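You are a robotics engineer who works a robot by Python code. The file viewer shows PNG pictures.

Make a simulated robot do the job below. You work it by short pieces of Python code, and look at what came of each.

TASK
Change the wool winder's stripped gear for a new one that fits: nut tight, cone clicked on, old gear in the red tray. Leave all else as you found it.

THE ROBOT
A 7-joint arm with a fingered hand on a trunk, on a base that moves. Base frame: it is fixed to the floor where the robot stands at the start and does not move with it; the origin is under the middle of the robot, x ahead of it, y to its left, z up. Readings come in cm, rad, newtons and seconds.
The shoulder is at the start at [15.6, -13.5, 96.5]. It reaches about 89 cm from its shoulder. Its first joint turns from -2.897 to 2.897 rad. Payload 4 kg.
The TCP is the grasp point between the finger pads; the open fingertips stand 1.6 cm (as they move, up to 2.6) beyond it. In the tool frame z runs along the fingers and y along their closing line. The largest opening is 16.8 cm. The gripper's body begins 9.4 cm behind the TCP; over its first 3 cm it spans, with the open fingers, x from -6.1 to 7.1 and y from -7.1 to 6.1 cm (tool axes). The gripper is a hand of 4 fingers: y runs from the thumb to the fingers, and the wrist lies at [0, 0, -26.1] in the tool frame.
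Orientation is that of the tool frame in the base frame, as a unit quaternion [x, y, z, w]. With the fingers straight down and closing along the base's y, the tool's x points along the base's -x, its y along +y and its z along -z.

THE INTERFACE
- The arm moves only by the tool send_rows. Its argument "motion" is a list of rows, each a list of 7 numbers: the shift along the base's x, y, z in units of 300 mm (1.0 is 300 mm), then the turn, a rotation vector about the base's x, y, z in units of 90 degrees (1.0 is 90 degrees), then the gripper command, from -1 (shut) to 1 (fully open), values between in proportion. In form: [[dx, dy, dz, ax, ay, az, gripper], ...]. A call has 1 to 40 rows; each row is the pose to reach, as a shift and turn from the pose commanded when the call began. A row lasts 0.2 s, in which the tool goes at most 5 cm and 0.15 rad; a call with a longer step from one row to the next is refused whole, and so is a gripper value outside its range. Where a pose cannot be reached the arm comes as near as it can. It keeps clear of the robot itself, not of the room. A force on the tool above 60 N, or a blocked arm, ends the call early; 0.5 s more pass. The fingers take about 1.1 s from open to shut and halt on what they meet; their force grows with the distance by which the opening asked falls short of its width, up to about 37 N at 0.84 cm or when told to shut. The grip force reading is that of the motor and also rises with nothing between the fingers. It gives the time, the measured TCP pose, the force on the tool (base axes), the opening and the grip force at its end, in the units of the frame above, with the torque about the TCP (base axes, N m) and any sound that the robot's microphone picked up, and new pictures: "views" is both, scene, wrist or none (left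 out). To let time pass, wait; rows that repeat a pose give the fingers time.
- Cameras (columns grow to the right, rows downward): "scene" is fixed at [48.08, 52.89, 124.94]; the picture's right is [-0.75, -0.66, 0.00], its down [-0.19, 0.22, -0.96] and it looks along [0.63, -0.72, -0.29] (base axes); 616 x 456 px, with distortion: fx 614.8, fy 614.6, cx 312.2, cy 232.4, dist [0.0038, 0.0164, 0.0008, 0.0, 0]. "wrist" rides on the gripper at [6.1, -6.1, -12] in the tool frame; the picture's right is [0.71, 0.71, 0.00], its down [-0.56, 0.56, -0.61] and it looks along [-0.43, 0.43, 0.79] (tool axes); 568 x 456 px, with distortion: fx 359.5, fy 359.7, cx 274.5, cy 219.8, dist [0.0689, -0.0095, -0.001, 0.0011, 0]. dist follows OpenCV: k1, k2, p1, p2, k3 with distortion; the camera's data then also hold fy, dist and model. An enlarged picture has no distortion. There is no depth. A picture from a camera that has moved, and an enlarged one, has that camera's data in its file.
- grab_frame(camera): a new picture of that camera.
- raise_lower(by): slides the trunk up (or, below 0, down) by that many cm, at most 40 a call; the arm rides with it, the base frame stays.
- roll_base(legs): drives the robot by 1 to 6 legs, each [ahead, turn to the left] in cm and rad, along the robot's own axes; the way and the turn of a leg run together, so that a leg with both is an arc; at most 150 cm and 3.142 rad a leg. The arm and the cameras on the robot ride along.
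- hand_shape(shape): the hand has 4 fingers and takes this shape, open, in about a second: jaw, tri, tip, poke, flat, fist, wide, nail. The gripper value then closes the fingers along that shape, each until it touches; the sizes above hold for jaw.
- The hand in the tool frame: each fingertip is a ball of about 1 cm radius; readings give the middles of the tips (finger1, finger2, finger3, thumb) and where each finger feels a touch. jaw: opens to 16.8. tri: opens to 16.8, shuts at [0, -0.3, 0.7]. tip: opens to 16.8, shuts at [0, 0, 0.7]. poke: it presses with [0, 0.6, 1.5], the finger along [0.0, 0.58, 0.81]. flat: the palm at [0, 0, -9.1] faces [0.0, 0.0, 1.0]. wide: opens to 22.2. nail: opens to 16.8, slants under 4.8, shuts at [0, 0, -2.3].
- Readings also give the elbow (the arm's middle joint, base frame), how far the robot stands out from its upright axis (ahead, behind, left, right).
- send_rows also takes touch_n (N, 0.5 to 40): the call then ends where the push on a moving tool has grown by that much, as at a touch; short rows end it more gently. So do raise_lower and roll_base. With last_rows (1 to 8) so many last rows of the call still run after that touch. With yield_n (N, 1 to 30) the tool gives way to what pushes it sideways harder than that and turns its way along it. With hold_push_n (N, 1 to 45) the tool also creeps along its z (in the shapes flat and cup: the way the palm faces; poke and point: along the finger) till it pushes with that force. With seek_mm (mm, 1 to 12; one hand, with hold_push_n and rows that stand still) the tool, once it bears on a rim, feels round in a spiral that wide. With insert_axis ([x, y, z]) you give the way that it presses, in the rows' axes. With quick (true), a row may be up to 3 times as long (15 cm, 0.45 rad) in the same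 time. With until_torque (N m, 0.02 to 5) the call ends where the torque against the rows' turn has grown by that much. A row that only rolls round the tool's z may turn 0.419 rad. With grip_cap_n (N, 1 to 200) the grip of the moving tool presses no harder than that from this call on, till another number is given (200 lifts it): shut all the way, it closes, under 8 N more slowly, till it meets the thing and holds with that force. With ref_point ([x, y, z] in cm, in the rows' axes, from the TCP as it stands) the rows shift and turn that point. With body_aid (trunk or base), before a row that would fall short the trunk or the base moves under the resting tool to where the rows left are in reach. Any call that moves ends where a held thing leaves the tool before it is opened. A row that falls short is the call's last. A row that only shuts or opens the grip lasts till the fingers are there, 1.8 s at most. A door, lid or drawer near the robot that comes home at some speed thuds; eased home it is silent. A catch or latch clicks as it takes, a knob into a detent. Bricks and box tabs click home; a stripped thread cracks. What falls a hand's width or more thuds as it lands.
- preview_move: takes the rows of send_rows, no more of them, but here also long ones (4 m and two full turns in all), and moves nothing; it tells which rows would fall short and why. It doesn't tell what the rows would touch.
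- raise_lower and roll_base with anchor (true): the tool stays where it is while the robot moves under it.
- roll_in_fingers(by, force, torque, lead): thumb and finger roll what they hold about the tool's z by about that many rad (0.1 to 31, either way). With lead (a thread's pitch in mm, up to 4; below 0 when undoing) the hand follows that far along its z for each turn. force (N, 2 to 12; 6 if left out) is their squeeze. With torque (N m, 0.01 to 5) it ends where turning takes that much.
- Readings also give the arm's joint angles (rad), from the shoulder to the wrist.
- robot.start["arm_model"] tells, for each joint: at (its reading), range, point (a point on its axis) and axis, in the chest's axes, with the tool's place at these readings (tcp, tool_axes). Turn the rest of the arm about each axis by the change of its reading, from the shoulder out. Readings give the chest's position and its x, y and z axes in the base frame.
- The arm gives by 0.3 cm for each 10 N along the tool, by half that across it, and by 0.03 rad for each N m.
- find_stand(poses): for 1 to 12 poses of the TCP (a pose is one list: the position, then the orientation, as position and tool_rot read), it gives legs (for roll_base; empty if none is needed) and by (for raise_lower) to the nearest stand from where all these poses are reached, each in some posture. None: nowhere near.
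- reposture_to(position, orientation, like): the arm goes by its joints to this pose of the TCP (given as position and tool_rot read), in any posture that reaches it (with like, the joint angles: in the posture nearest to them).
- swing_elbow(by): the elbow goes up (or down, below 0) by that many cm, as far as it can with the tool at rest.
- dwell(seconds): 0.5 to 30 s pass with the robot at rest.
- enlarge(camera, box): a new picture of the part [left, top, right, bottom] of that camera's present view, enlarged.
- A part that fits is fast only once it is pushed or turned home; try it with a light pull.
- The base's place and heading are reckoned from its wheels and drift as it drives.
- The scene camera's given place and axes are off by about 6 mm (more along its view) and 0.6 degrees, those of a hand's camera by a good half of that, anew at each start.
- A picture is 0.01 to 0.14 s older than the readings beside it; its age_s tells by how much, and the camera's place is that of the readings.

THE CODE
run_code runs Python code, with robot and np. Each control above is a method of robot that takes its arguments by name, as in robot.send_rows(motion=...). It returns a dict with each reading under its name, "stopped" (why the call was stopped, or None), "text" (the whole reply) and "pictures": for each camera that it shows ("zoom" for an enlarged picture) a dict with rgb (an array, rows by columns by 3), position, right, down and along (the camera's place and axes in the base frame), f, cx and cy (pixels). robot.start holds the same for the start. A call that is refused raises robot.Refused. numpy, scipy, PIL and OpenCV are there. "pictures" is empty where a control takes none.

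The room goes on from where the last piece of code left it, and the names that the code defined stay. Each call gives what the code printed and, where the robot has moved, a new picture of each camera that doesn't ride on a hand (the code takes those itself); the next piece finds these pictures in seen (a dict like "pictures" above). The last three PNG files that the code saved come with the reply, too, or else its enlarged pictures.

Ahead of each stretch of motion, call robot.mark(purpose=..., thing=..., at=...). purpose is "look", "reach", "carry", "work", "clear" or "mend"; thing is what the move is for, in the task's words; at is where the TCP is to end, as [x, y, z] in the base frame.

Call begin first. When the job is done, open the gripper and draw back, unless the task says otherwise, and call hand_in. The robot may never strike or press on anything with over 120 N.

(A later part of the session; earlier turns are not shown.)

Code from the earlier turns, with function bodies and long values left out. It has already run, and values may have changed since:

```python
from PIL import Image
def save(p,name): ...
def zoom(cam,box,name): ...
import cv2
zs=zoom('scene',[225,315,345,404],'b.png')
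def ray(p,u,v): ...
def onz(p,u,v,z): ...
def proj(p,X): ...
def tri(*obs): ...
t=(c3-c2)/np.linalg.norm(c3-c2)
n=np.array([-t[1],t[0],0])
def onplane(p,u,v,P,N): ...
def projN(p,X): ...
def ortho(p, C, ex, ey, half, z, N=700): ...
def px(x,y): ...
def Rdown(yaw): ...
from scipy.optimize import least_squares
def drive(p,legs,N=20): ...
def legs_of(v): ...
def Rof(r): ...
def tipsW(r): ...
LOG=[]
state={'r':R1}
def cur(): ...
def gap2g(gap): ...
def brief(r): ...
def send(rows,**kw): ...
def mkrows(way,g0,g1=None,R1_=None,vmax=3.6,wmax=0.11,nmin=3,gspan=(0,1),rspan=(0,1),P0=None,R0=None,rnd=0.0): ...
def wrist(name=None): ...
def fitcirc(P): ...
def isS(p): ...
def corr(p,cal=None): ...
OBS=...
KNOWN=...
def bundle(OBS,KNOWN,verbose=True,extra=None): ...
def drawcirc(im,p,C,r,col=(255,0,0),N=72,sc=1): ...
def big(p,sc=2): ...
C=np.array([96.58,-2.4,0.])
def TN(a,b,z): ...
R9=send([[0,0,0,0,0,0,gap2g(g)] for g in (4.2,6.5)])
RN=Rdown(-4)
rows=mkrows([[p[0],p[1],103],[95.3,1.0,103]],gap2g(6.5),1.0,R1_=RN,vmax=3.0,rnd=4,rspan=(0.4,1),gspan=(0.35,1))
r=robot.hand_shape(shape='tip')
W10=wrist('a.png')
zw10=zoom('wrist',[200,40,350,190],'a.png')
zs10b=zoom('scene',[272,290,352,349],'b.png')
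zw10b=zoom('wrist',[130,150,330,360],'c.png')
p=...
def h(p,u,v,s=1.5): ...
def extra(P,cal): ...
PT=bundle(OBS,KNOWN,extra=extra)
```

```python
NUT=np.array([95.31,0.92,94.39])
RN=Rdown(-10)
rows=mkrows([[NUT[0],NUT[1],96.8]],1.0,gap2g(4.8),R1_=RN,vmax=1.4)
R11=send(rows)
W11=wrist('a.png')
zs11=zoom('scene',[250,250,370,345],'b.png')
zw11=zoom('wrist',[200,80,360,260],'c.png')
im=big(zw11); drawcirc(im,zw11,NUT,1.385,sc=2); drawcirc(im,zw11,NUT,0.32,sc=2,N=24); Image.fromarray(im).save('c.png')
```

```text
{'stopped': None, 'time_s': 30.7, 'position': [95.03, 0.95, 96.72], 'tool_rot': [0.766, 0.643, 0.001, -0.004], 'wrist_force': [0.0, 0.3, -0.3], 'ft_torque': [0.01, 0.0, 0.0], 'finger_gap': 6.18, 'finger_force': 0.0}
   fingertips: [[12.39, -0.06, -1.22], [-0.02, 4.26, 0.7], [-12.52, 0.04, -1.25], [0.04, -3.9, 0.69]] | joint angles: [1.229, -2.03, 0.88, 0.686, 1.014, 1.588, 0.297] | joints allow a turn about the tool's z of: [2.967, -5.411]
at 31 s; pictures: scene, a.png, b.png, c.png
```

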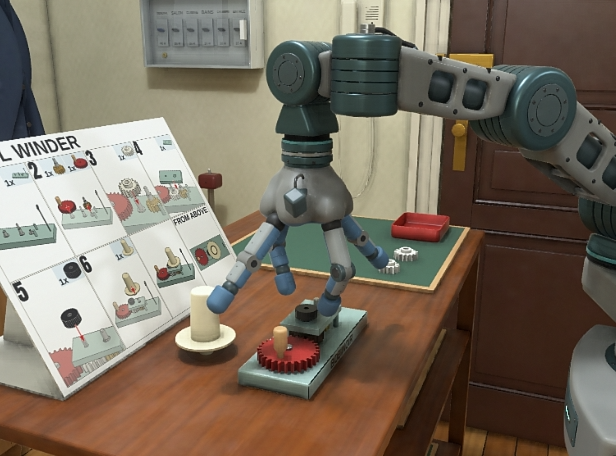

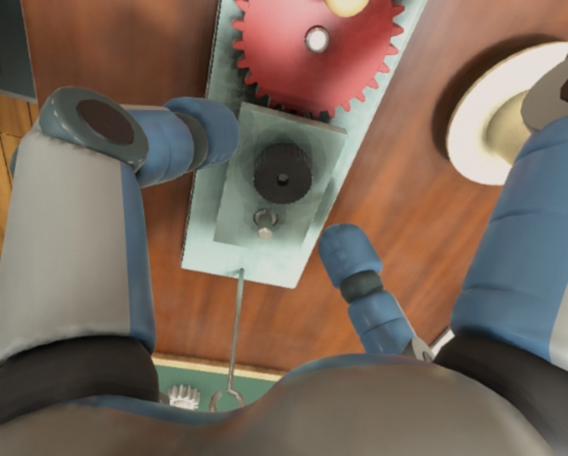

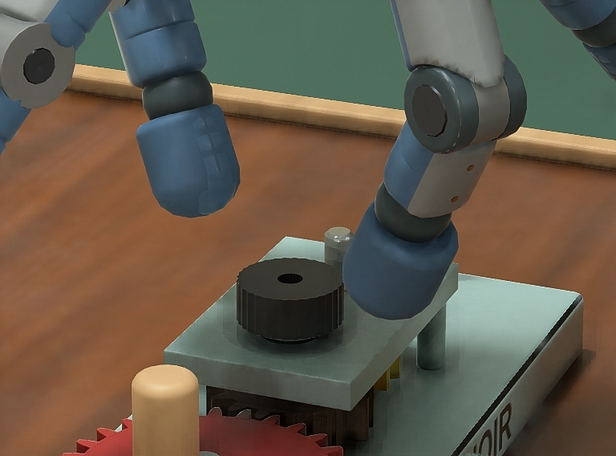

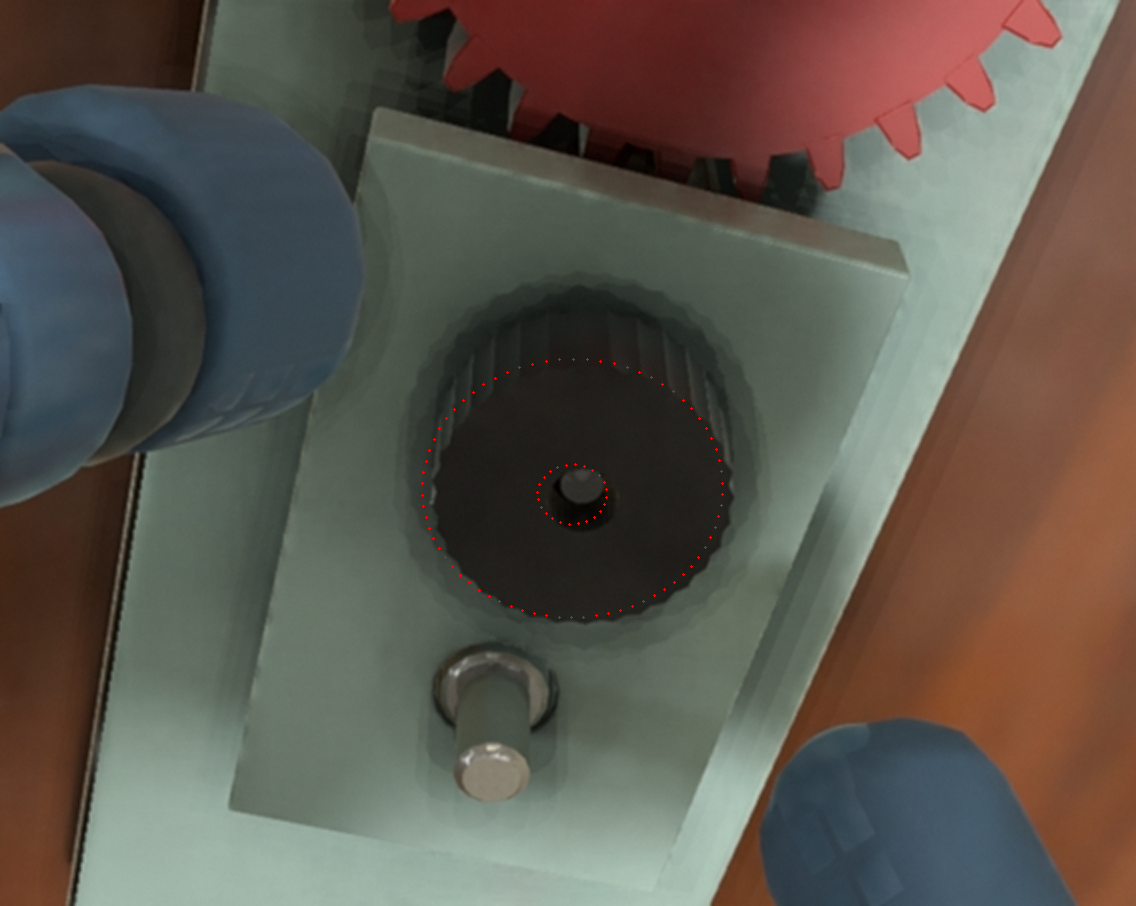

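```python
NUT=np.array([95.38,0.94,94.39])
rows=mkrows([[NUT[0],NUT[1],94.65]],gap2g(4.8),gap2g(4.0),R1_=RN,vmax=0.7)
R12=send(rows,touch_n=4)
W12=wrist('a.png')
zs12=zoom('scene',[262,280,352,347],'b.png')
zw12=zoom('wrist',[200,100,360,280],'c.png')
im=big(zw12); drawcirc(im,zw12,NUT,1.385,sc=2); drawcirc(im,zw12,NUT,0.32,sc=2,N=24); Image.fromarray(im).save('c.png')
print(tipsW(R12))
```

```text
{'stopped': None, 'time_s': 32.4, 'position': [95.43, 0.87, 94.82], 'tool_rot': [0.766, 0.643, -0.004, 0.0], 'wrist_force': [1.0, -0.4, 0.2], 'ft_torque': [0.01, 0.01, 0.03], 'finger_gap': 3.98, 'finger_force': 0.0}
   fingertips: [[12.41, -0.03, -1.35], [-0.03, 2.78, 0.57], [-12.52, 0.04, -1.25], [0.03, -3.05, 0.69]] | joint angles: [1.265, -2.056, 0.951, 0.628, 1.021, 1.581, 0.279] | joints allow a turn about the tool's z of: [2.967, -5.411]
[[ 97.56  13.1   96.09]
 [ 98.16   0.36  94.24]
 [ 93.31 -11.46  96.15]
 [ 92.43   1.42  94.15]]
at 32 s; pictures: scene, a.png, b.png, c.png
```

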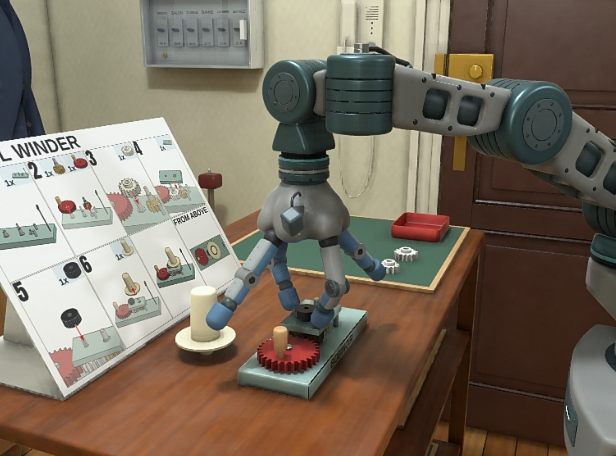

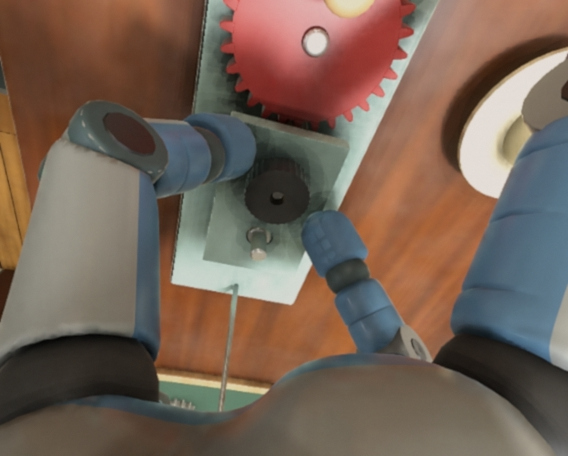

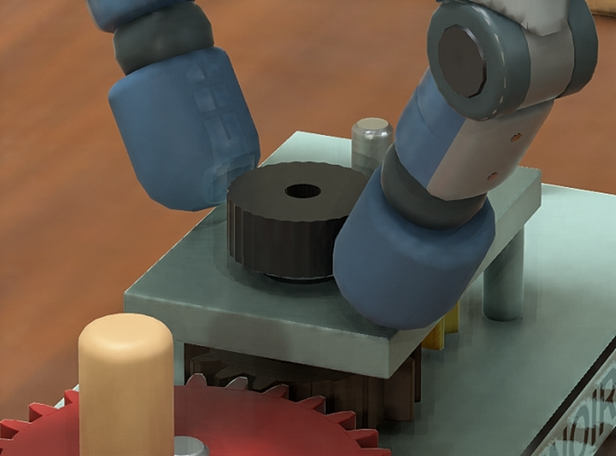

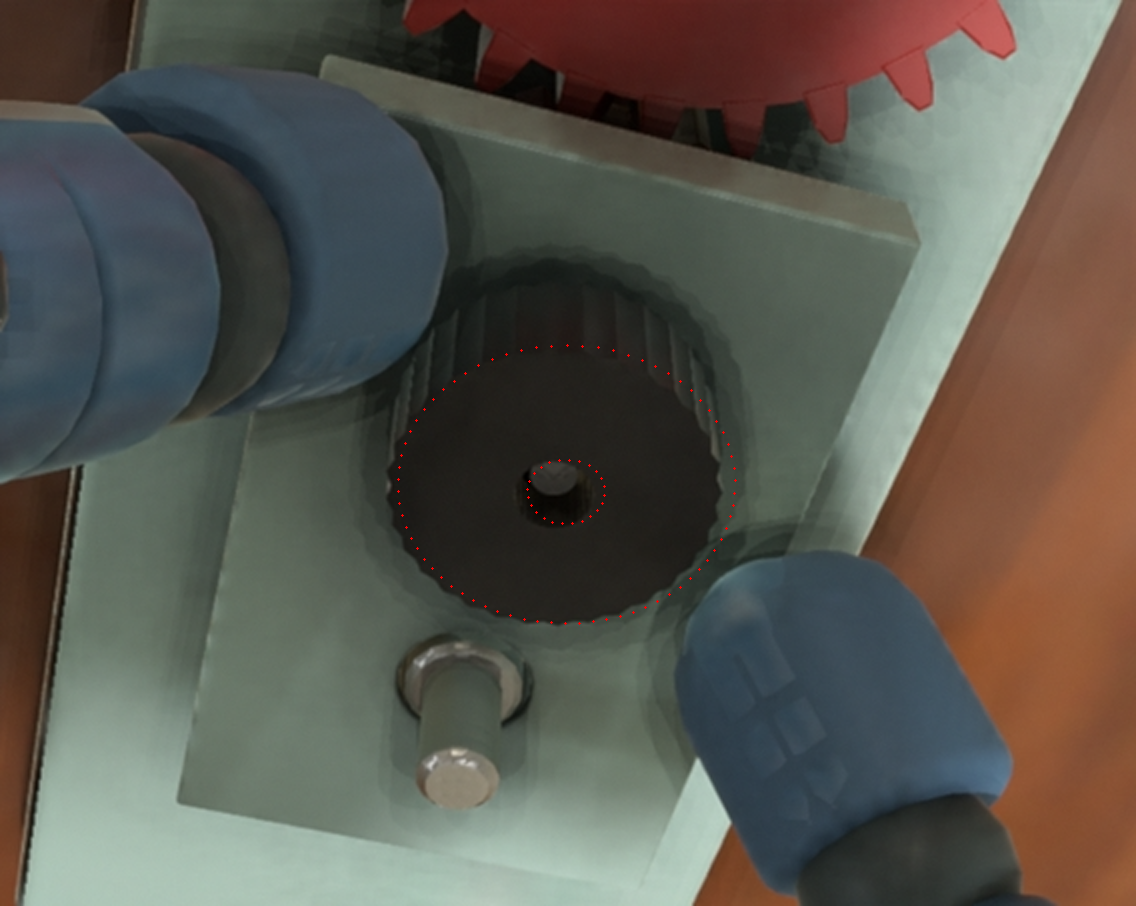

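```python
R13=send([[0,0,-0.2/30,0,0,0,gap2g(3.6)]]*2,touch_n=4)
zs13=zoom('scene',[282,293,342,338],'a.png')
robot.mark(purpose='work',thing='nut',at=[95.3,0.9,95.6])
r=robot.roll_in_fingers(by=-12.6,force=10,lead=-1.0); state['r']=r; R14=r; print(r['text'])
zs14=zoom('scene',[282,293,342,338],'b.png')
zw14=zoom('wrist',[200,100,360,280],'c.png')
```

```text
{'stopped': None, 'time_s': 33.3, 'position': [95.39, 0.99, 94.65], 'tool_rot': [0.766, 0.643, -0.003, 0.0], 'wrist_force': [-0.5, -0.1, 1.9], 'ft_torque': [0.04, -0.06, 0.0], 'finger_gap': 3.45, 'finger_force': 0.1}
   fingertips: [[12.41, -0.03, -1.35], [0.0, 2.62, 0.57], [-12.44, 0.01, -1.29], [-0.02, -2.76, 0.74]] | touch: [-, [-0.1, 2.7, 1.77], -, [0.33, -2.82, 1.84]] | joint angles: [1.267, -2.058, 0.955, 0.623, 1.021, 1.581, 0.279] | joints allow a turn about the tool's z of: [2.967, -5.411]
time_s: 107.0
position: [96.14, 0.93, 95.21]
tool_rot: [0.782, 0.623, -0.023, 0.004]
wrist_force: [0.0, -0.2, 0.8]
mean force: [-0.01, -0.04, 0.06]
ft_torque: [-0.02, 0.02, 0.05]
finger_gap: 0.01
finger_force: 9.8
shape: tip
fingertips: [[9.73, 0.01, 0.49], [0.02, 0.88, 0.78], [-9.65, 0.03, 0.5], [-0.01, -0.46, 0.57]]
joint angles: [1.443, -2.072, 1.171, 0.216, 0.038, 1.81, 1.15]
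elbow: [82.23, -20.14, 111.78]
trunk travel left (down, up): [-53.3, 5.7]
robot x, y, heading: [54.23, -27.85, 0.334]
stands out: [55.5, 26.0, 26.7, 26.7]
chest position: [53.5, -28.67, 105.11]
chest axes: [[0.9444, 0.3286, 0.0103], [-0.3286, 0.9445, 0.0], [-0.0097, -0.0033, 0.9999]]
fingers rolled: -5.952
strokes: 6
stopped: the grip shut on nothing
at 107 s; pictures: scene, a.png, b.png, c.png
```

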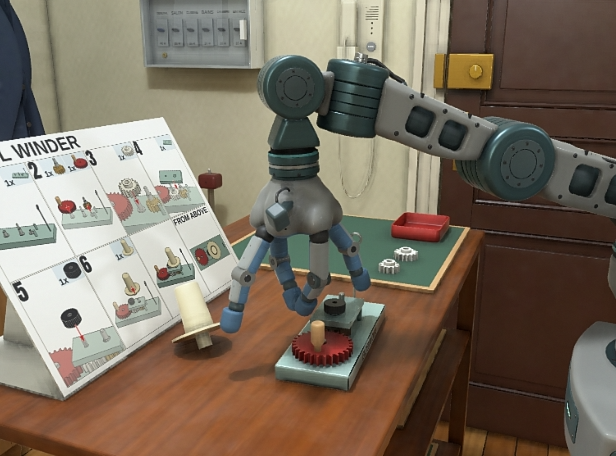

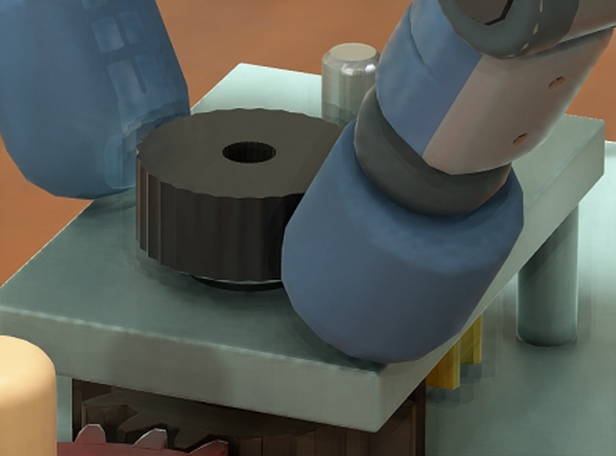

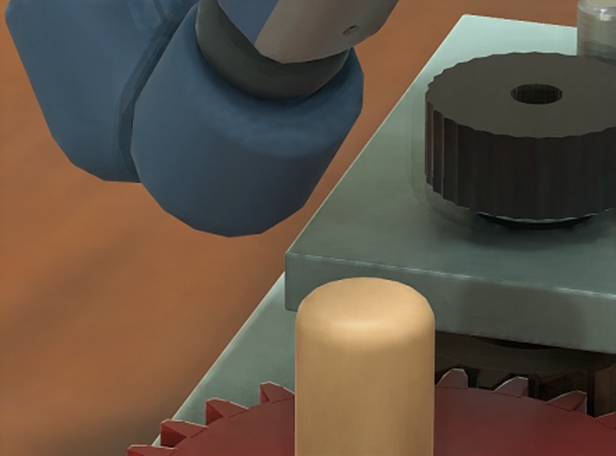

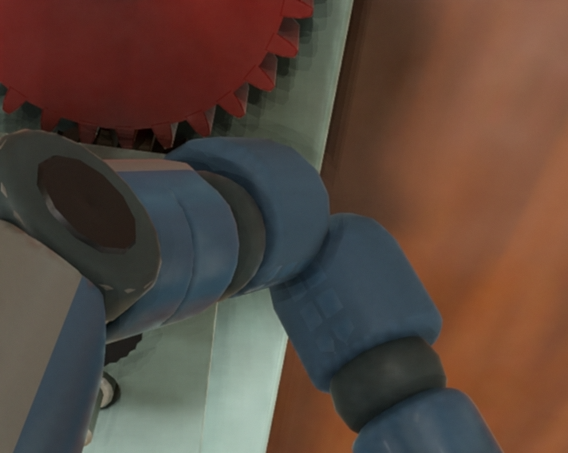

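```python
S14=seen['scene']
zs15=zoom('scene',[255,270,405,400],'a.png')
zc15=zoom('scene',[155,270,255,370],'b.png')
W15=wrist('c.png')
Image.fromarray(big(zs15)).save('a.png')
print(R14.keys()); print(tipsW(R14))
```

```text
dict_keys(['stopped', 'text', 'time_s', 'position', 'tool_rot', 'wrist_force', 'mean force', 'ft_torque', 'finger_gap', 'finger_force', 'shape', 'fingertips', 'joint angles', 'elbow', 'trunk travel left (down, up)', 'robot x, y, heading', 'stands out', 'chest position', 'chest axes', 'fingers rolled', 'strokes', 'pictures'])
[[98.3  10.39 94.32]
 [96.98  0.73 94.41]
 [94.   -8.49 95.11]
 [95.67  1.   94.65]]
at 107 s; pictures: b.png, c.png, a.png
```

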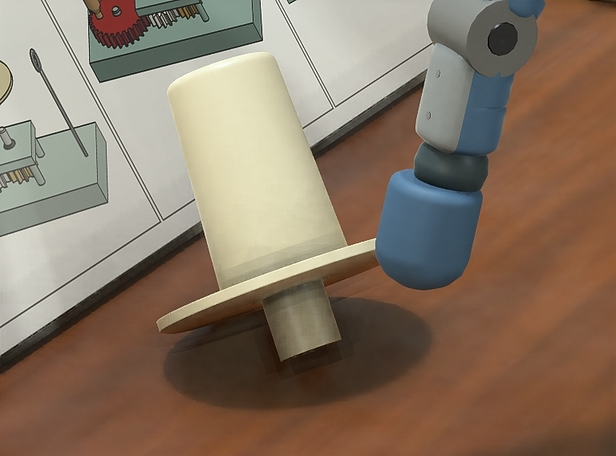

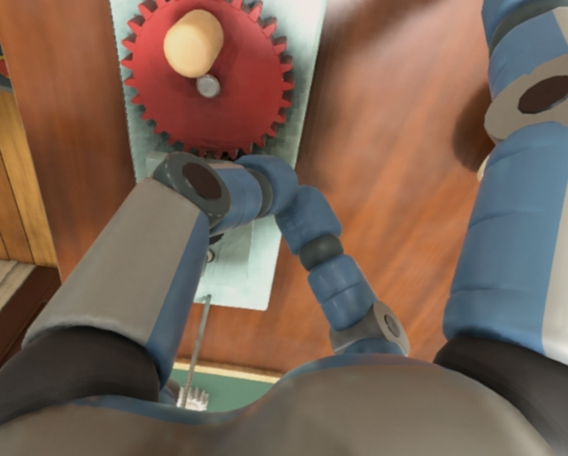

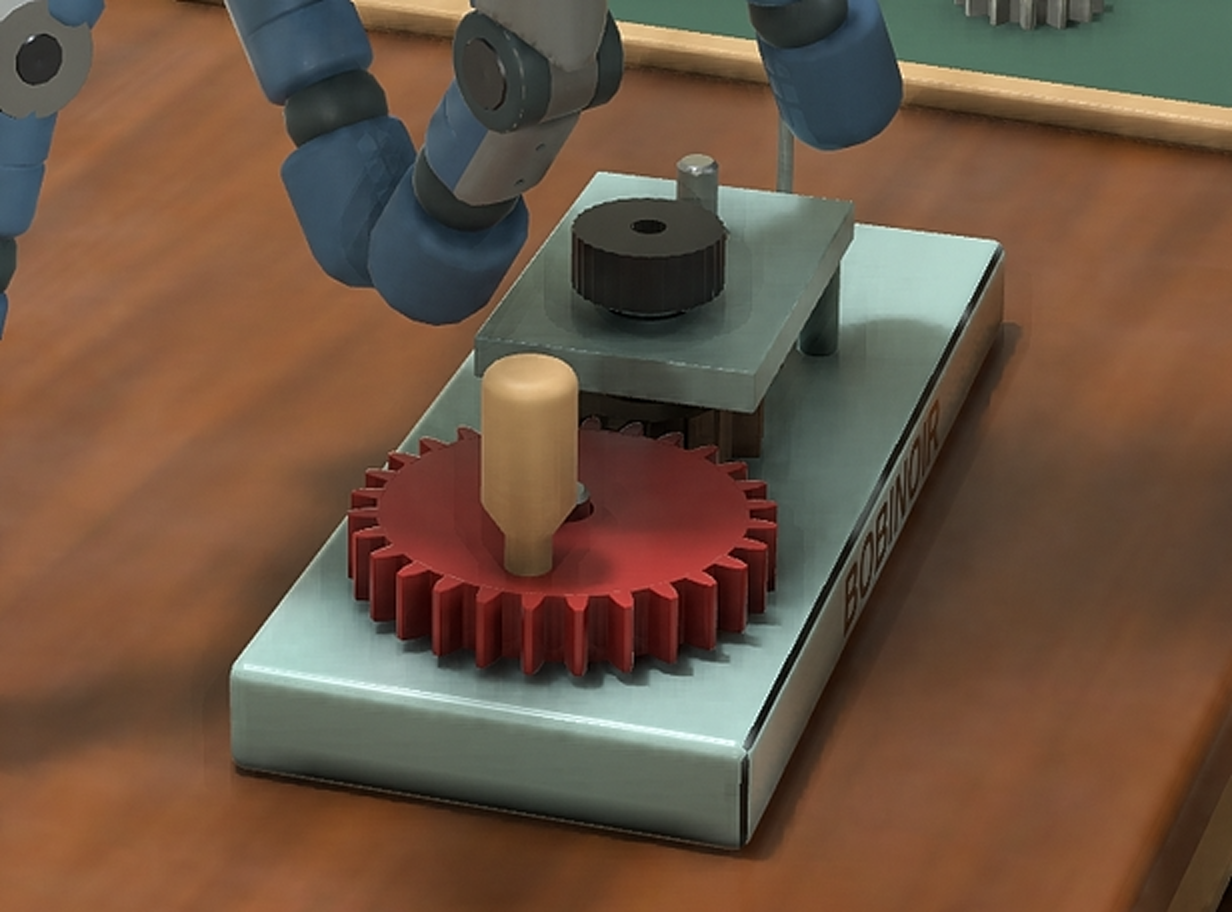

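```python
zs16=zoom('scene',[300,285,380,344],'a.png'); Image.fromarray(big(zs16)).save('a.png')
q=corr(zs15)
for k,(u,v,z) in dict(pl1=(474,337,92.87),pl2=(755,376,92.87),pl3=(854,201,92.87),pl4=(597,172,92.87),spin=(698,160,94.35),cn=(1003,241,89.9),c2=(746,749,89.9),c1=(230,664,89.9)).items():
    print(k,onz(q,u/2-.25,v/2-.25,z),PT.get(k))
print('orig c1,c2',onz(corr(zs),66,284,89.9),onz(corr(zs),430,362,89.9))
```

```text
pl1 [95.25  0.34 92.87] [96.97  3.89 92.87]
pl2 [90.47 -1.67 92.87] [92.12  2.17 92.87]
pl3 [94.04 -9.26 92.87] [94.94 -5.56 92.87]
pl4 [98.71 -7.12 92.87] [99.78 -3.81 92.87]
spin [95.29 -6.01 94.35] [96.52 -2.38 94.35]
cn [ 94.8  -15.44  89.9 ] [ 95.19 -11.67  89.9 ]
c2 [85.8   4.41 89.9 ] None
c1 [93.93  7.87 89.9 ] None
orig c1,c2 [96.11 11.66 89.9 ] [87.81  8.79 89.9 ]
at 107 s; pictures: a.png
```

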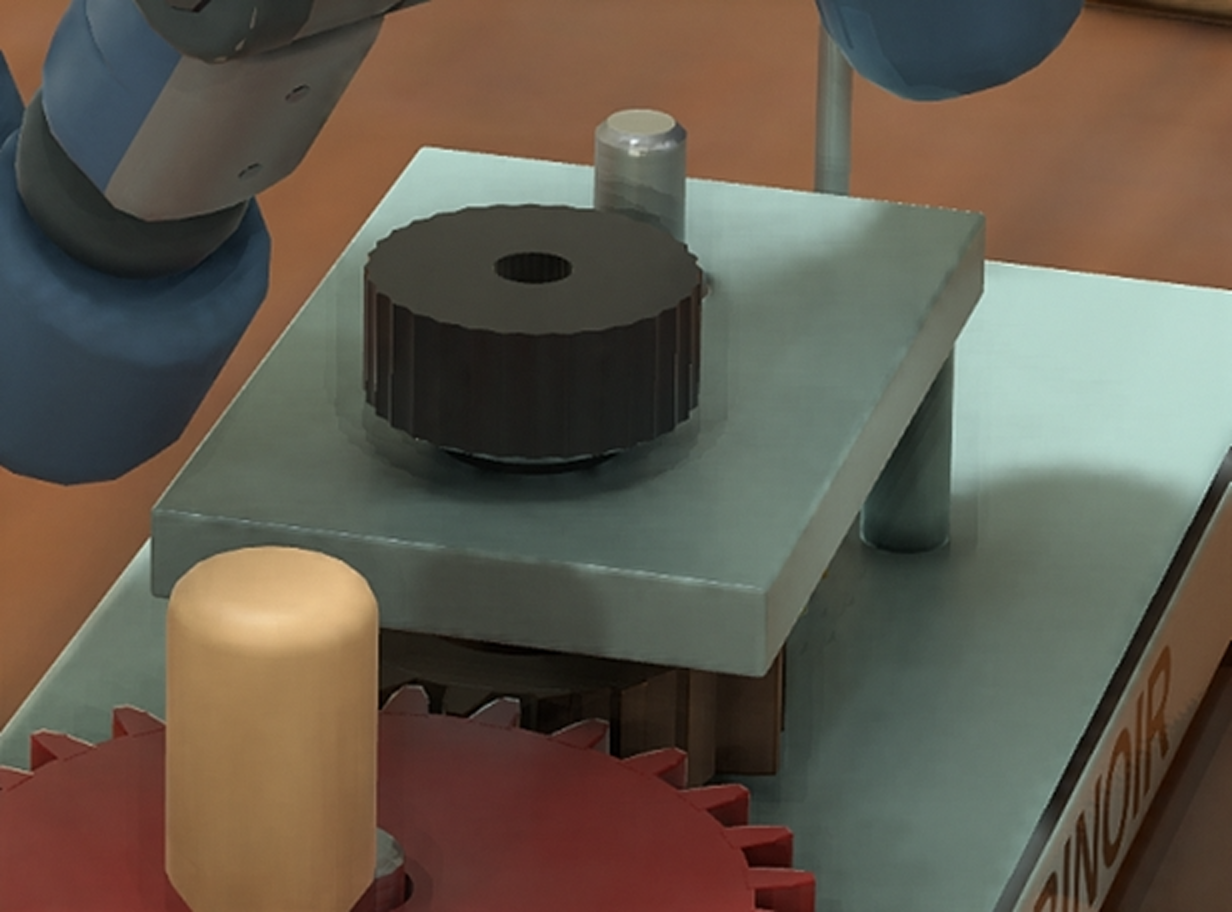

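```python
def rigid2(A,B):
    A=np.array(A)[:,:2];B=np.array(B)[:,:2];a=A-A.mean(0);b=B-B.mean(0)
    th=np.arctan2((a[:,0]*b[:,1]-a[:,1]*b[:,0]).sum(),(a*b).sum()); R=np.array([[np.cos(th),-np.sin(th)],[np.sin(th),np.cos(th)]])
    return th,(lambda X: np.r_[R@(np.array(X)[:2]-A.mean(0))+B.mean(0),X[2]])
o=corr(zs10b); q=corr(zs16)
old={k:onz(o,u/2-.25,v/2-.25,z) for k,(u,v,z) in dict(pl1=(122,510,92.87),pl2=(722,615,92.87),pl3=(1068,231,92.87),pl4=(513,143,92.87),spin=(686,127,94.35),nut=(528,279,94.39)).items()}
new={k:onz(q,u/2-.25,v/2-.25,z) for k,(u,v,z) in dict(pl1=(152,511,92.87),pl2=(766,590,92.87),pl3=(986,213,92.87),pl4=(421,146,92.87),spin=(641,123,94.35),nut=(533,268,94.39)).items()}
ks=['pl1','pl2','pl3','pl4','spin']
th,F=rigid2([old[k] for k in ks],[new[k] for k in ks]); print(np.degrees(th))
for k in old: print(k,F(old[k]),new[k],proj(q,F(old[k]))*2+.5)
print(proj(q,F(old['nut'])+[0,0,0.1])*2+.5)
```

```text
4.804928727777335
pl1 [95.22  0.35 92.87] [95.21  0.35 92.87] [151.56 510.06]
pl2 [90.52 -1.75 92.87] [90.54 -1.74 92.87] [768.11 589.82]
pl3 [93.98 -9.22 92.87] [94.   -9.23 92.87] [987.47 213.06]
pl4 [98.7  -7.14 92.87] [98.72 -7.15 92.87] [421.6  146.11]
spin [95.3  -5.96 94.35] [95.26 -5.96 94.35] [637.12 121.27]
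nut [93.78 -2.74 94.39] [93.83 -2.8  94.39] [533.17 271.11]
[533.29 259.76]
at 107 s; pictures: none, as the robot has not moved
```

```python
NUT=np.array([93.8,-2.78,94.41]); WIRE=F(PT['wb']); print(WIRE, np.degrees(np.arctan2(*(WIRE-NUT)[1::-1])))
robot.mark(purpose='mend',thing='nut',at=[93.8,-2.78,94.8])
p,_=cur()
rows=mkrows([[p[0],p[1],98.6],[NUT[0],NUT[1],98.6]],-1,gap2g(4.6),R1_=Rdown(-29),vmax=1.2,rnd=1.5,rspan=(0.2,1),gspan=(0.3,0.8))
print(robot.preview_move(motion=[[float(x) for x in w] for w in rows])['text'])
R17=send(rows)
W17=wrist('a.png')
zw17=zoom('wrist',[190,50,370,260],'c.png')
im=big(zw17); drawcirc(im,zw17,NUT,1.385,sc=2); drawcirc(im,zw17,NUT,0.32,sc=2,N=24); Image.fromarray(im).save('c.png')
```

```text
[ 98.26 -12.61  89.95] -65.58034822942513
every row is in reach
fingertips at the last pose, as now bent (base frame): [[98.5, 5.7, 98.2], [94.6, -3.2, 98.0], [89.2, -11.3, 98.2], [93.4, -2.6, 98.1]]
{'stopped': None, 'time_s': 109.0, 'position': [93.95, -2.71, 98.63], 'tool_rot': [0.861, 0.508, 0.0, 0.001], 'wrist_force': [0.7, 0.1, 0.1], 'ft_torque': [0.0, 0.03, -0.01], 'finger_gap': 4.51, 'finger_force': 0.0}
   fingertips: [[12.4, -0.01, -1.21], [-0.02, 3.2, 0.66], [-12.46, 0.0, -1.26], [0.01, -3.2, 0.72]] | joint angles: [1.719, -2.29, 0.937, 0.529, 0.024, 1.686, 1.386] | joints allow a turn about the tool's z of: [2.793, -5.76]
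at 109 s; pictures: scene, a.png, c.png
```

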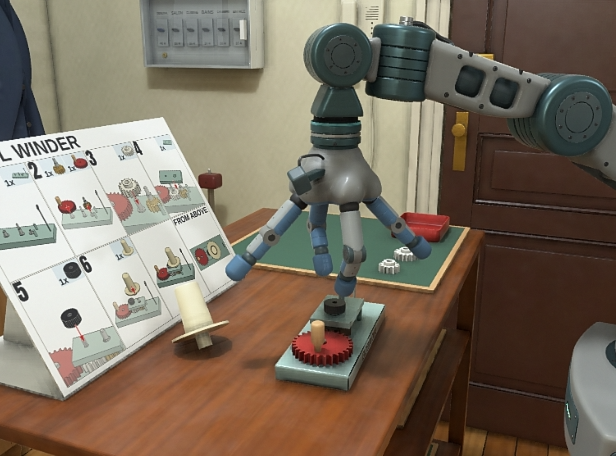

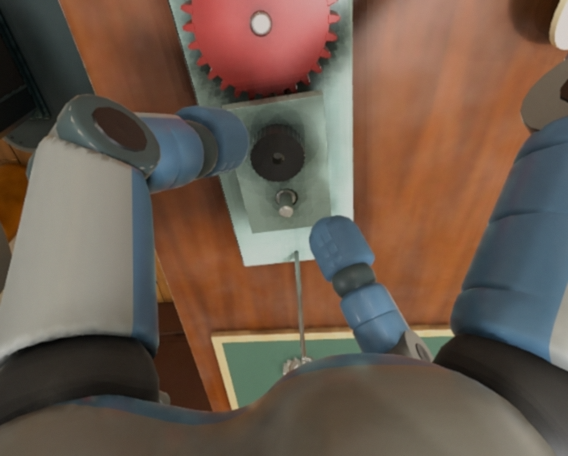

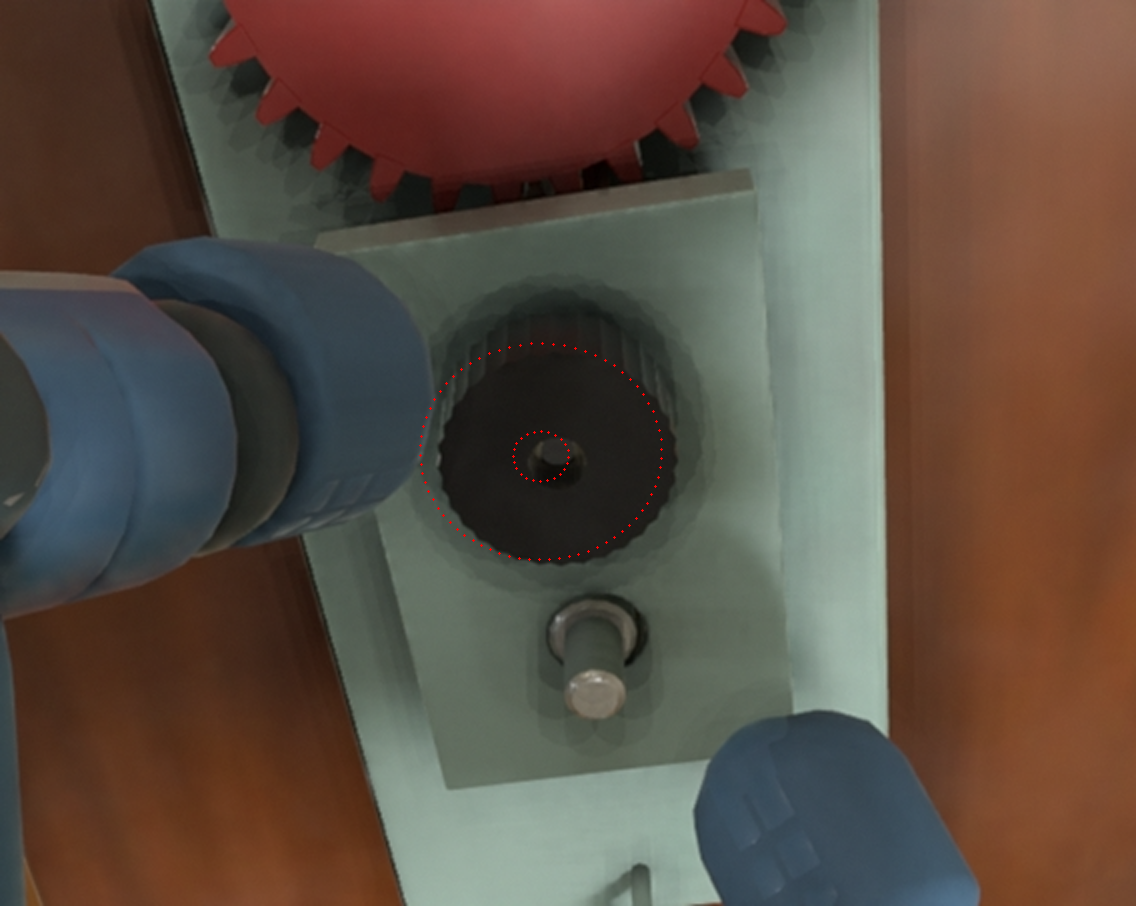

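```python
from scipy.ndimage import map_coordinates, gaussian_filter
def edgefit(p,Cc,r,angs,sign=1,span=0.35,fixr=True,chan=None,sig=1.0):
    q=corr(p); g=p['rgb'].astype(float); g=g.mean(2) if chan is None else chan(g); g=gaussian_filter(g,sig)
    Cc=np.array(Cc,float)
    for it in range(3):
        rr=np.linspace(r-span,r+span,71); P=[]
        for a in np.radians(angs):
            X=Cc+rr[:,None]*np.array([np.cos(a),np.sin(a),0]); u,v=projN(q,X)
            val=map_coordinates(g,[v,u],order=1,mode='nearest'); d=np.gradient(val)*sign
            P.append(X[np.argmax(d),:2])
        P=np.array(P)
        if fixr: s=least_squares(lambda c:np.linalg.norm(P-c,axis=1)-r,Cc[:2],loss='soft_l1',f_scale=0.02); Cc[:2]=s.x; R_=r
        else: s=least_squares(lambda c:np.linalg.norm(P-c[:2],axis=1)-c[2],np.r_[Cc[:2],r],loss='soft_l1',f_scale=0.02); Cc[:2]=s.x[:2]; R_=s.x[2]; r=R_
        span=max(0.12,span*0.6)
    return Cc,R_,float(np.median(np.abs(s.fun)))
def yawof(r): 
    y=Rof(r).apply([0,1,0]); return float(np.degrees(np.arctan2(y[1],y[0])))
e=edgefit(zw17,[93.99,-2.78,94.41],1.37,np.arange(-85,86,5)+yawof(R17)-45,fixr=False); print(e)
NUT=e[0]
rows=mkrows([[NUT[0],NUT[1],94.72]],gap2g(4.6),gap2g(3.9),R1_=Rdown(-29),vmax=0.9)
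R18=send(rows,touch_n=4)
zw18=zoom('wrist',[200,100,360,280],'c.png')
e=edgefit(zw18,NUT,1.37,np.arange(-85,86,5)+yawof(R18)-45); print(e,tipsW(R18)[[1,3]],tipsW(R18)[[1,3]].mean(0))
zs18=zoom('scene',[295,275,385,342],'b.png')
```

```text
(array([94.01, -2.81, 94.41]), np.float64(1.3678168138676572), 0.009214697591984677)
{'stopped': None, 'time_s': 111.0, 'position': [93.97, -2.93, 94.82], 'tool_rot': [0.861, 0.509, 0.0, 0.003], 'wrist_force': [0.8, -1.2, -0.2], 'ft_torque': [-0.01, 0.01, 0.02], 'finger_gap': 4.01, 'finger_force': 0.0}
   fingertips: [[12.37, 0.05, -1.24], [0.05, 2.9, 0.58], [-12.38, 0.02, -1.31], [0.04, -2.91, 0.6]] | joint angles: [1.724, -2.285, 0.881, 0.763, -0.035, 1.51, 1.429] | joints allow a turn about the tool's z of: [1.745, -5.76]
(array([93.96, -2.9 , 94.41]), 1.37, 0.007291292661740556) [[96.54 -4.29 94.25]
 [91.44 -1.5  94.2 ]] [93.99 -2.89 94.23]
at 111 s; pictures: scene, c.png, b.png
```

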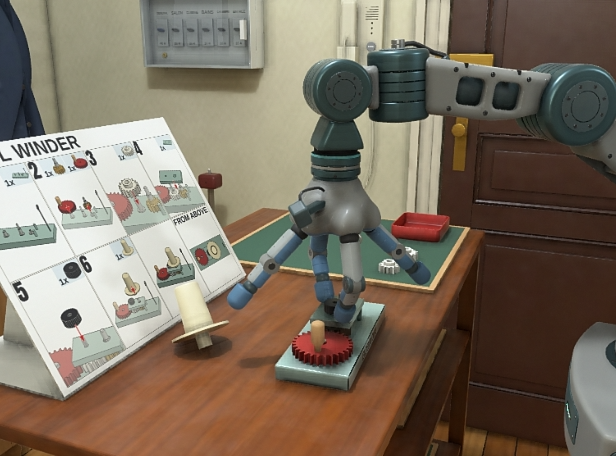

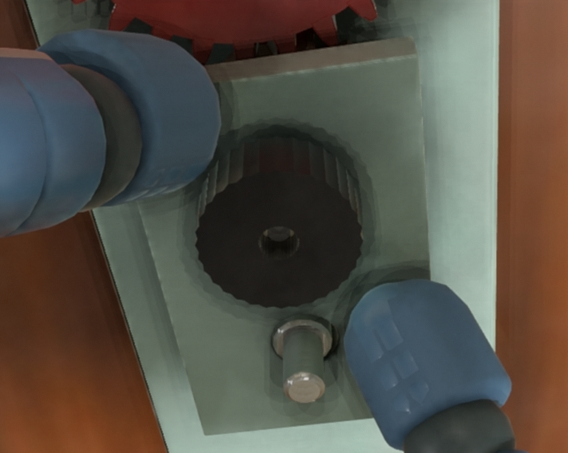

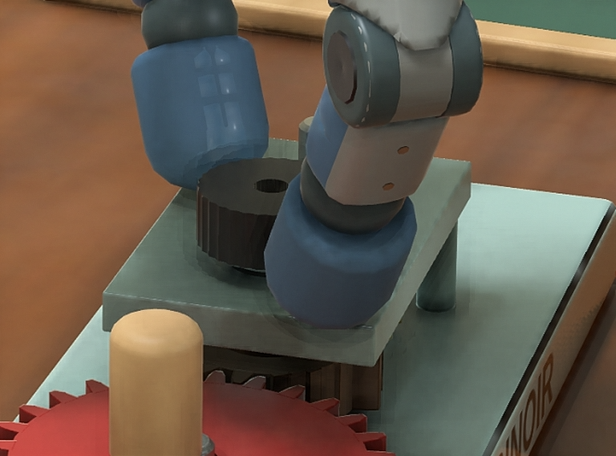

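```python
R19=send([[0,0,-0.08/30,0,0,0,gap2g(3.2)],[0,0,-0.08/30,0,0,0,-1]],grip_cap_n=10)
zw19=zoom('wrist',[200,100,360,280],'c.png')
e=edgefit(zw19,NUT,1.37,np.arange(-85,20,5)+yawof(R19)-45); print(e,tipsW(R19)[[1,3]],tipsW(R19)[[1,3]].mean(0))
zs19=zoom('scene',[295,275,385,342],'b.png')
```

```text
{'stopped': None, 'time_s': 113.2, 'position': [93.89, -2.95, 94.66], 'tool_rot': [0.861, 0.508, 0.0, 0.003], 'wrist_force': [0.2, 0.6, 0.0], 'ft_torque': [0.03, 0.04, -0.02], 'finger_gap': 3.25, 'finger_force': 9.7}
   fingertips: [[11.34, 0.0, -0.42], [-0.05, 1.92, 0.43], [-11.32, 0.03, -0.39], [0.05, -2.24, 0.49]] | touch: [-, [0.09, 1.25, 0.43], -, [-0.21, -1.61, 0.56]] | joint angles: [1.707, -2.271, 0.862, 0.799, -0.03, 1.491, 1.431] | joints allow a turn about the tool's z of: [1.571, -5.76]
(array([93.85, -2.73, 94.41]), 1.37, 0.008167059767275164) [[95.55 -3.92 94.24]
 [91.95 -1.83 94.16]] [93.75 -2.88 94.2 ]
at 113 s; pictures: scene, c.png, b.png
```

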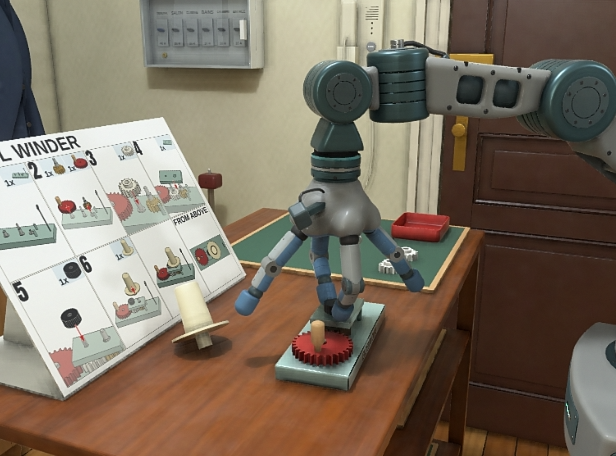

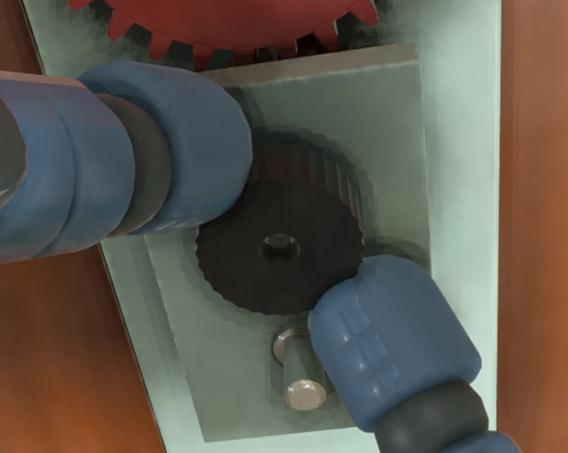

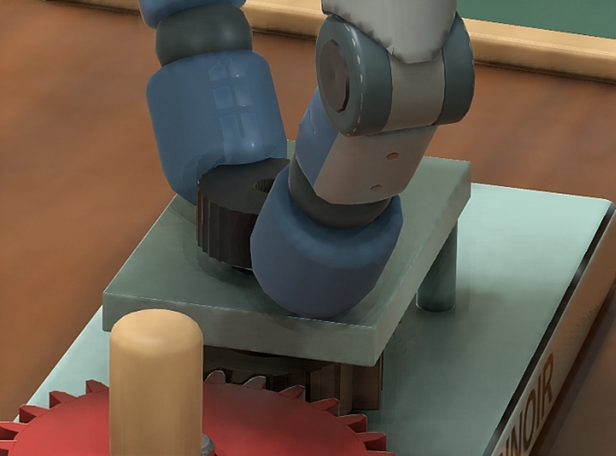

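```python
robot.mark(purpose='work',thing='nut',at=[93.9,-2.9,95.6])
ST=42/90
R20=send([[0,0,0,0,0,ST*k/6,-1] for k in range(1,7)],until_torque=0.4)
print(yawof(R20))
zw20=zoom('wrist',[200,100,360,280],'c.png')
zs20=zoom('scene',[295,275,385,342],'b.png')
```

```text
{'stopped': None, 'time_s': 115.0, 'position': [94.02, -2.87, 94.81], 'tool_rot': [0.62, 0.785, -0.001, 0.0], 'wrist_force': [-0.1, 2.1, -0.2], 'ft_torque': [-0.04, -0.01, -0.01], 'finger_gap': 2.98, 'finger_force': 10.6}
   fingertips: [[9.9, 0.05, 0.55], [0.02, 1.81, 0.42], [-9.9, -0.02, 0.48], [0.05, -2.24, 0.49]] | touch: [-, [0.1, 1.22, 0.47], -, [-0.16, -1.41, 0.48]] | joint angles: [1.435, -2.047, 0.648, 1.162, -0.028, 1.34, 0.742] | joints allow a turn about the tool's z of: [2.443, -3.665]
13.395956637907327
at 115 s; pictures: scene, c.png, b.png
```

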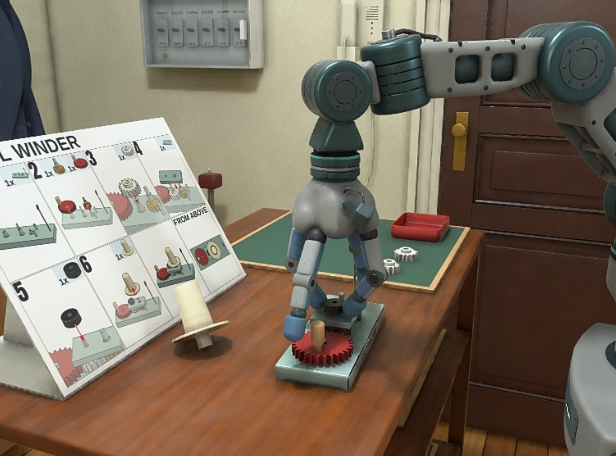

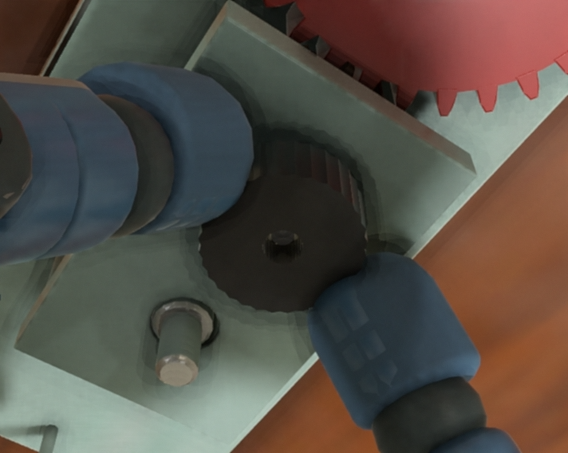

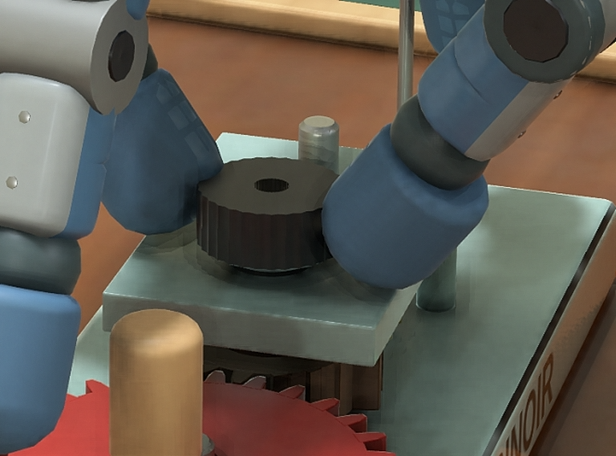

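```python
GO=gap2g(3.9); GC=gap2g(2.2)
def undo_rows(k,dz):
    rows=[]; z=0
    for i in range(k):
        rows.append([0,0,z/30,0,0,0,GO])
        rows+= [[0,0,z/30,0,0,-ST/2,GO],[0,0,z/30,0,0,-ST,GO],[0,0,z/30,0,0,-ST,GC]]
        rows+= [[0,0,(z+dz/2)/30,0,0,-ST/2,GC],[0,0,(z+dz)/30,0,0,0,GC]]; z+=dz
    return rows
def nutheight(name=None):
    p=robot.enlarge(camera='scene',box=[310,288,364,328])['pictures']['zoom']
    if name: save(p,name)
    return p
n0=nutheight('a.png'); strokes=1
try:
    R21=send(undo_rows(3,0.012)); strokes+=3
except robot.Refused as ex: print('refused',ex)
print(yawof(state['r']))
n1=nutheight('b.png')
zw21=zoom('wrist',[200,100,360,280],'c.png')
```

```text
{'stopped': None, 'time_s': 124.2, 'position': [93.84, -2.72, 94.63], 'tool_rot': [0.622, 0.783, 0.001, 0.001], 'wrist_force': [-3.4, 0.6, 0.0], 'ft_torque': [-0.03, 0.04, 0.0], 'finger_gap': 2.9, 'finger_force': 9.7}
   fingertips: [[10.25, 0.0, 0.33], [-0.08, 1.99, 0.45], [-10.68, 0.01, 0.19], [0.02, -2.22, 0.51]] | touch: [-, [-0.05, 1.37, 0.51], -, [0.02, -1.55, 0.67]] | joint angles: [1.384, -2.011, 0.613, 1.225, -0.014, 1.311, 0.749] | joints allow a turn about the tool's z of: [2.443, -3.665]
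13.074131791179049
at 124 s; pictures: scene, a.png, b.png, c.png
```

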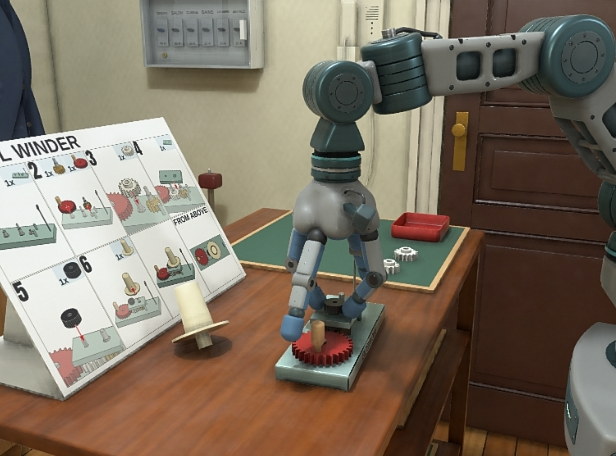

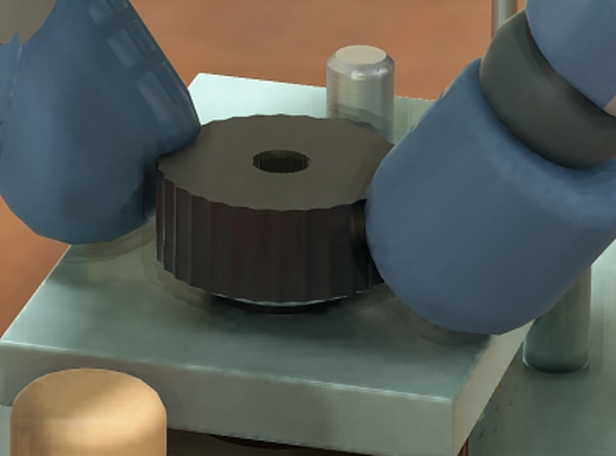

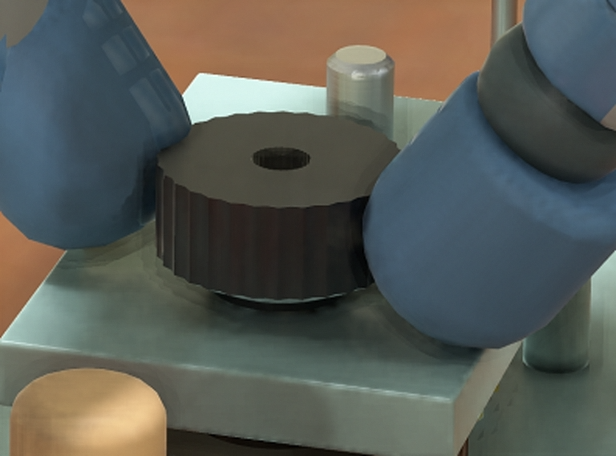

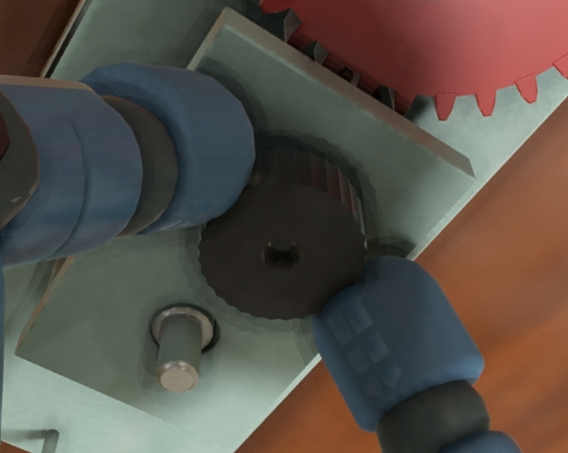

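```python
ST=45/90
def gray(p): return p['rgb'].astype(np.float32).mean(2)
def match(a,b,box,pad=(14,110)):
    x0,y0,x1,y1=box; T=gray(a)[y0:y1,x0:x1]; X0=max(0,x0-pad[0]);Y0=max(0,y0-pad[1])
    I=gray(b)[Y0:y1+pad[1],X0:x1+pad[0]]
    M=cv2.matchTemplate(I,T,cv2.TM_CCOEFF_NORMED); j,i=np.unravel_index(M.argmax(),M.shape)
    def sub(m0,m1,m2): return 0.5*(m0-m2)/(m0-2*m1+m2)
    dx=sub(*M[j,i-1:i+2]) if 0<i<M.shape[1]-1 else 0; dy=sub(*M[j-1:j+2,i]) if 0<j<M.shape[0]-1 else 0
    return X0+i+dx-x0,Y0+j+dy-y0,float(M.max())
def status(name=None):
    p=nutheight(name)
    hx,hy,hc=match(n0,p,(240,140,322,182)); bx,by,bc=match(n0,p,(400,385,500,440),pad=(14,14))
    return p,dict(rise_mm=round(float(-(hy-by)/8.2),2),nutdx=round(float(hx),1),c=round(hc,2),wx=round(float(bx),1),wy=round(float(by),1),wc=round(bc,2))
def quiet(rows,**kw):
    r=robot.send_rows(motion=[[float(x) for x in w] for w in rows],**kw); state['r']=r; LOG.append(r); return r
def line(r): return f"t={r['time_s']} pos={r['position']} yaw={yawof(r):.1f} F={r['wrist_force']} gap={r['finger_gap']} f={r['finger_force']} j={r['joint angles'][1:5]} {r.get('heard','')} {r['stopped'] or ''}"
print(status()[1]); deg=4*42
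for b in range(3):
    r=quiet(undo_rows(4,0.004)); deg+=180
    p,s=status('b.png'); print(deg,line(r),s)
    if r['stopped'] or abs(s['wx'])>10 or abs(s['wy'])>6 or r['finger_gap']<2: break
zw22=zoom('wrist',[200,100,360,280],'c.png')
```

```text
{'rise_mm': 0.35, 'nutdx': 0.1, 'c': 0.99, 'wx': -0.1, 'wy': -0.1, 'wc': 0.98}
348 t=136.2 pos=[93.88, -2.86, 94.68] yaw=13.4 F=[-2.6, 1.5, 0.1] gap=2.67 f=9.8 j=[-1.988, 0.597, 1.244, -0.019]   {'rise_mm': 0.78, 'nutdx': -0.0, 'c': 0.98, 'wx': -0.1, 'wy': -0.2, 'wc': 0.98}
528 t=148.3 pos=[93.83, -2.87, 94.65] yaw=13.1 F=[-2.4, 2.8, -0.5] gap=2.76 f=10.1 j=[-1.991, 0.599, 1.244, -0.031]   {'rise_mm': 1.32, 'nutdx': 0.5, 'c': 0.98, 'wx': -1.1, 'wy': 0.0, 'wc': 0.97}
708 t=160.1 pos=[93.84, -2.84, 94.68] yaw=13.4 F=[-0.2, 3.0, 1.3] gap=2.73 f=9.5 j=[-1.972, 0.586, 1.257, -0.026]   {'rise_mm': 1.82, 'nutdx': 0.4, 'c': 0.98, 'wx': -1.2, 'wy': -0.0, 'wc': 0.97}
at 160 s; pictures: scene, b.png, c.png
```

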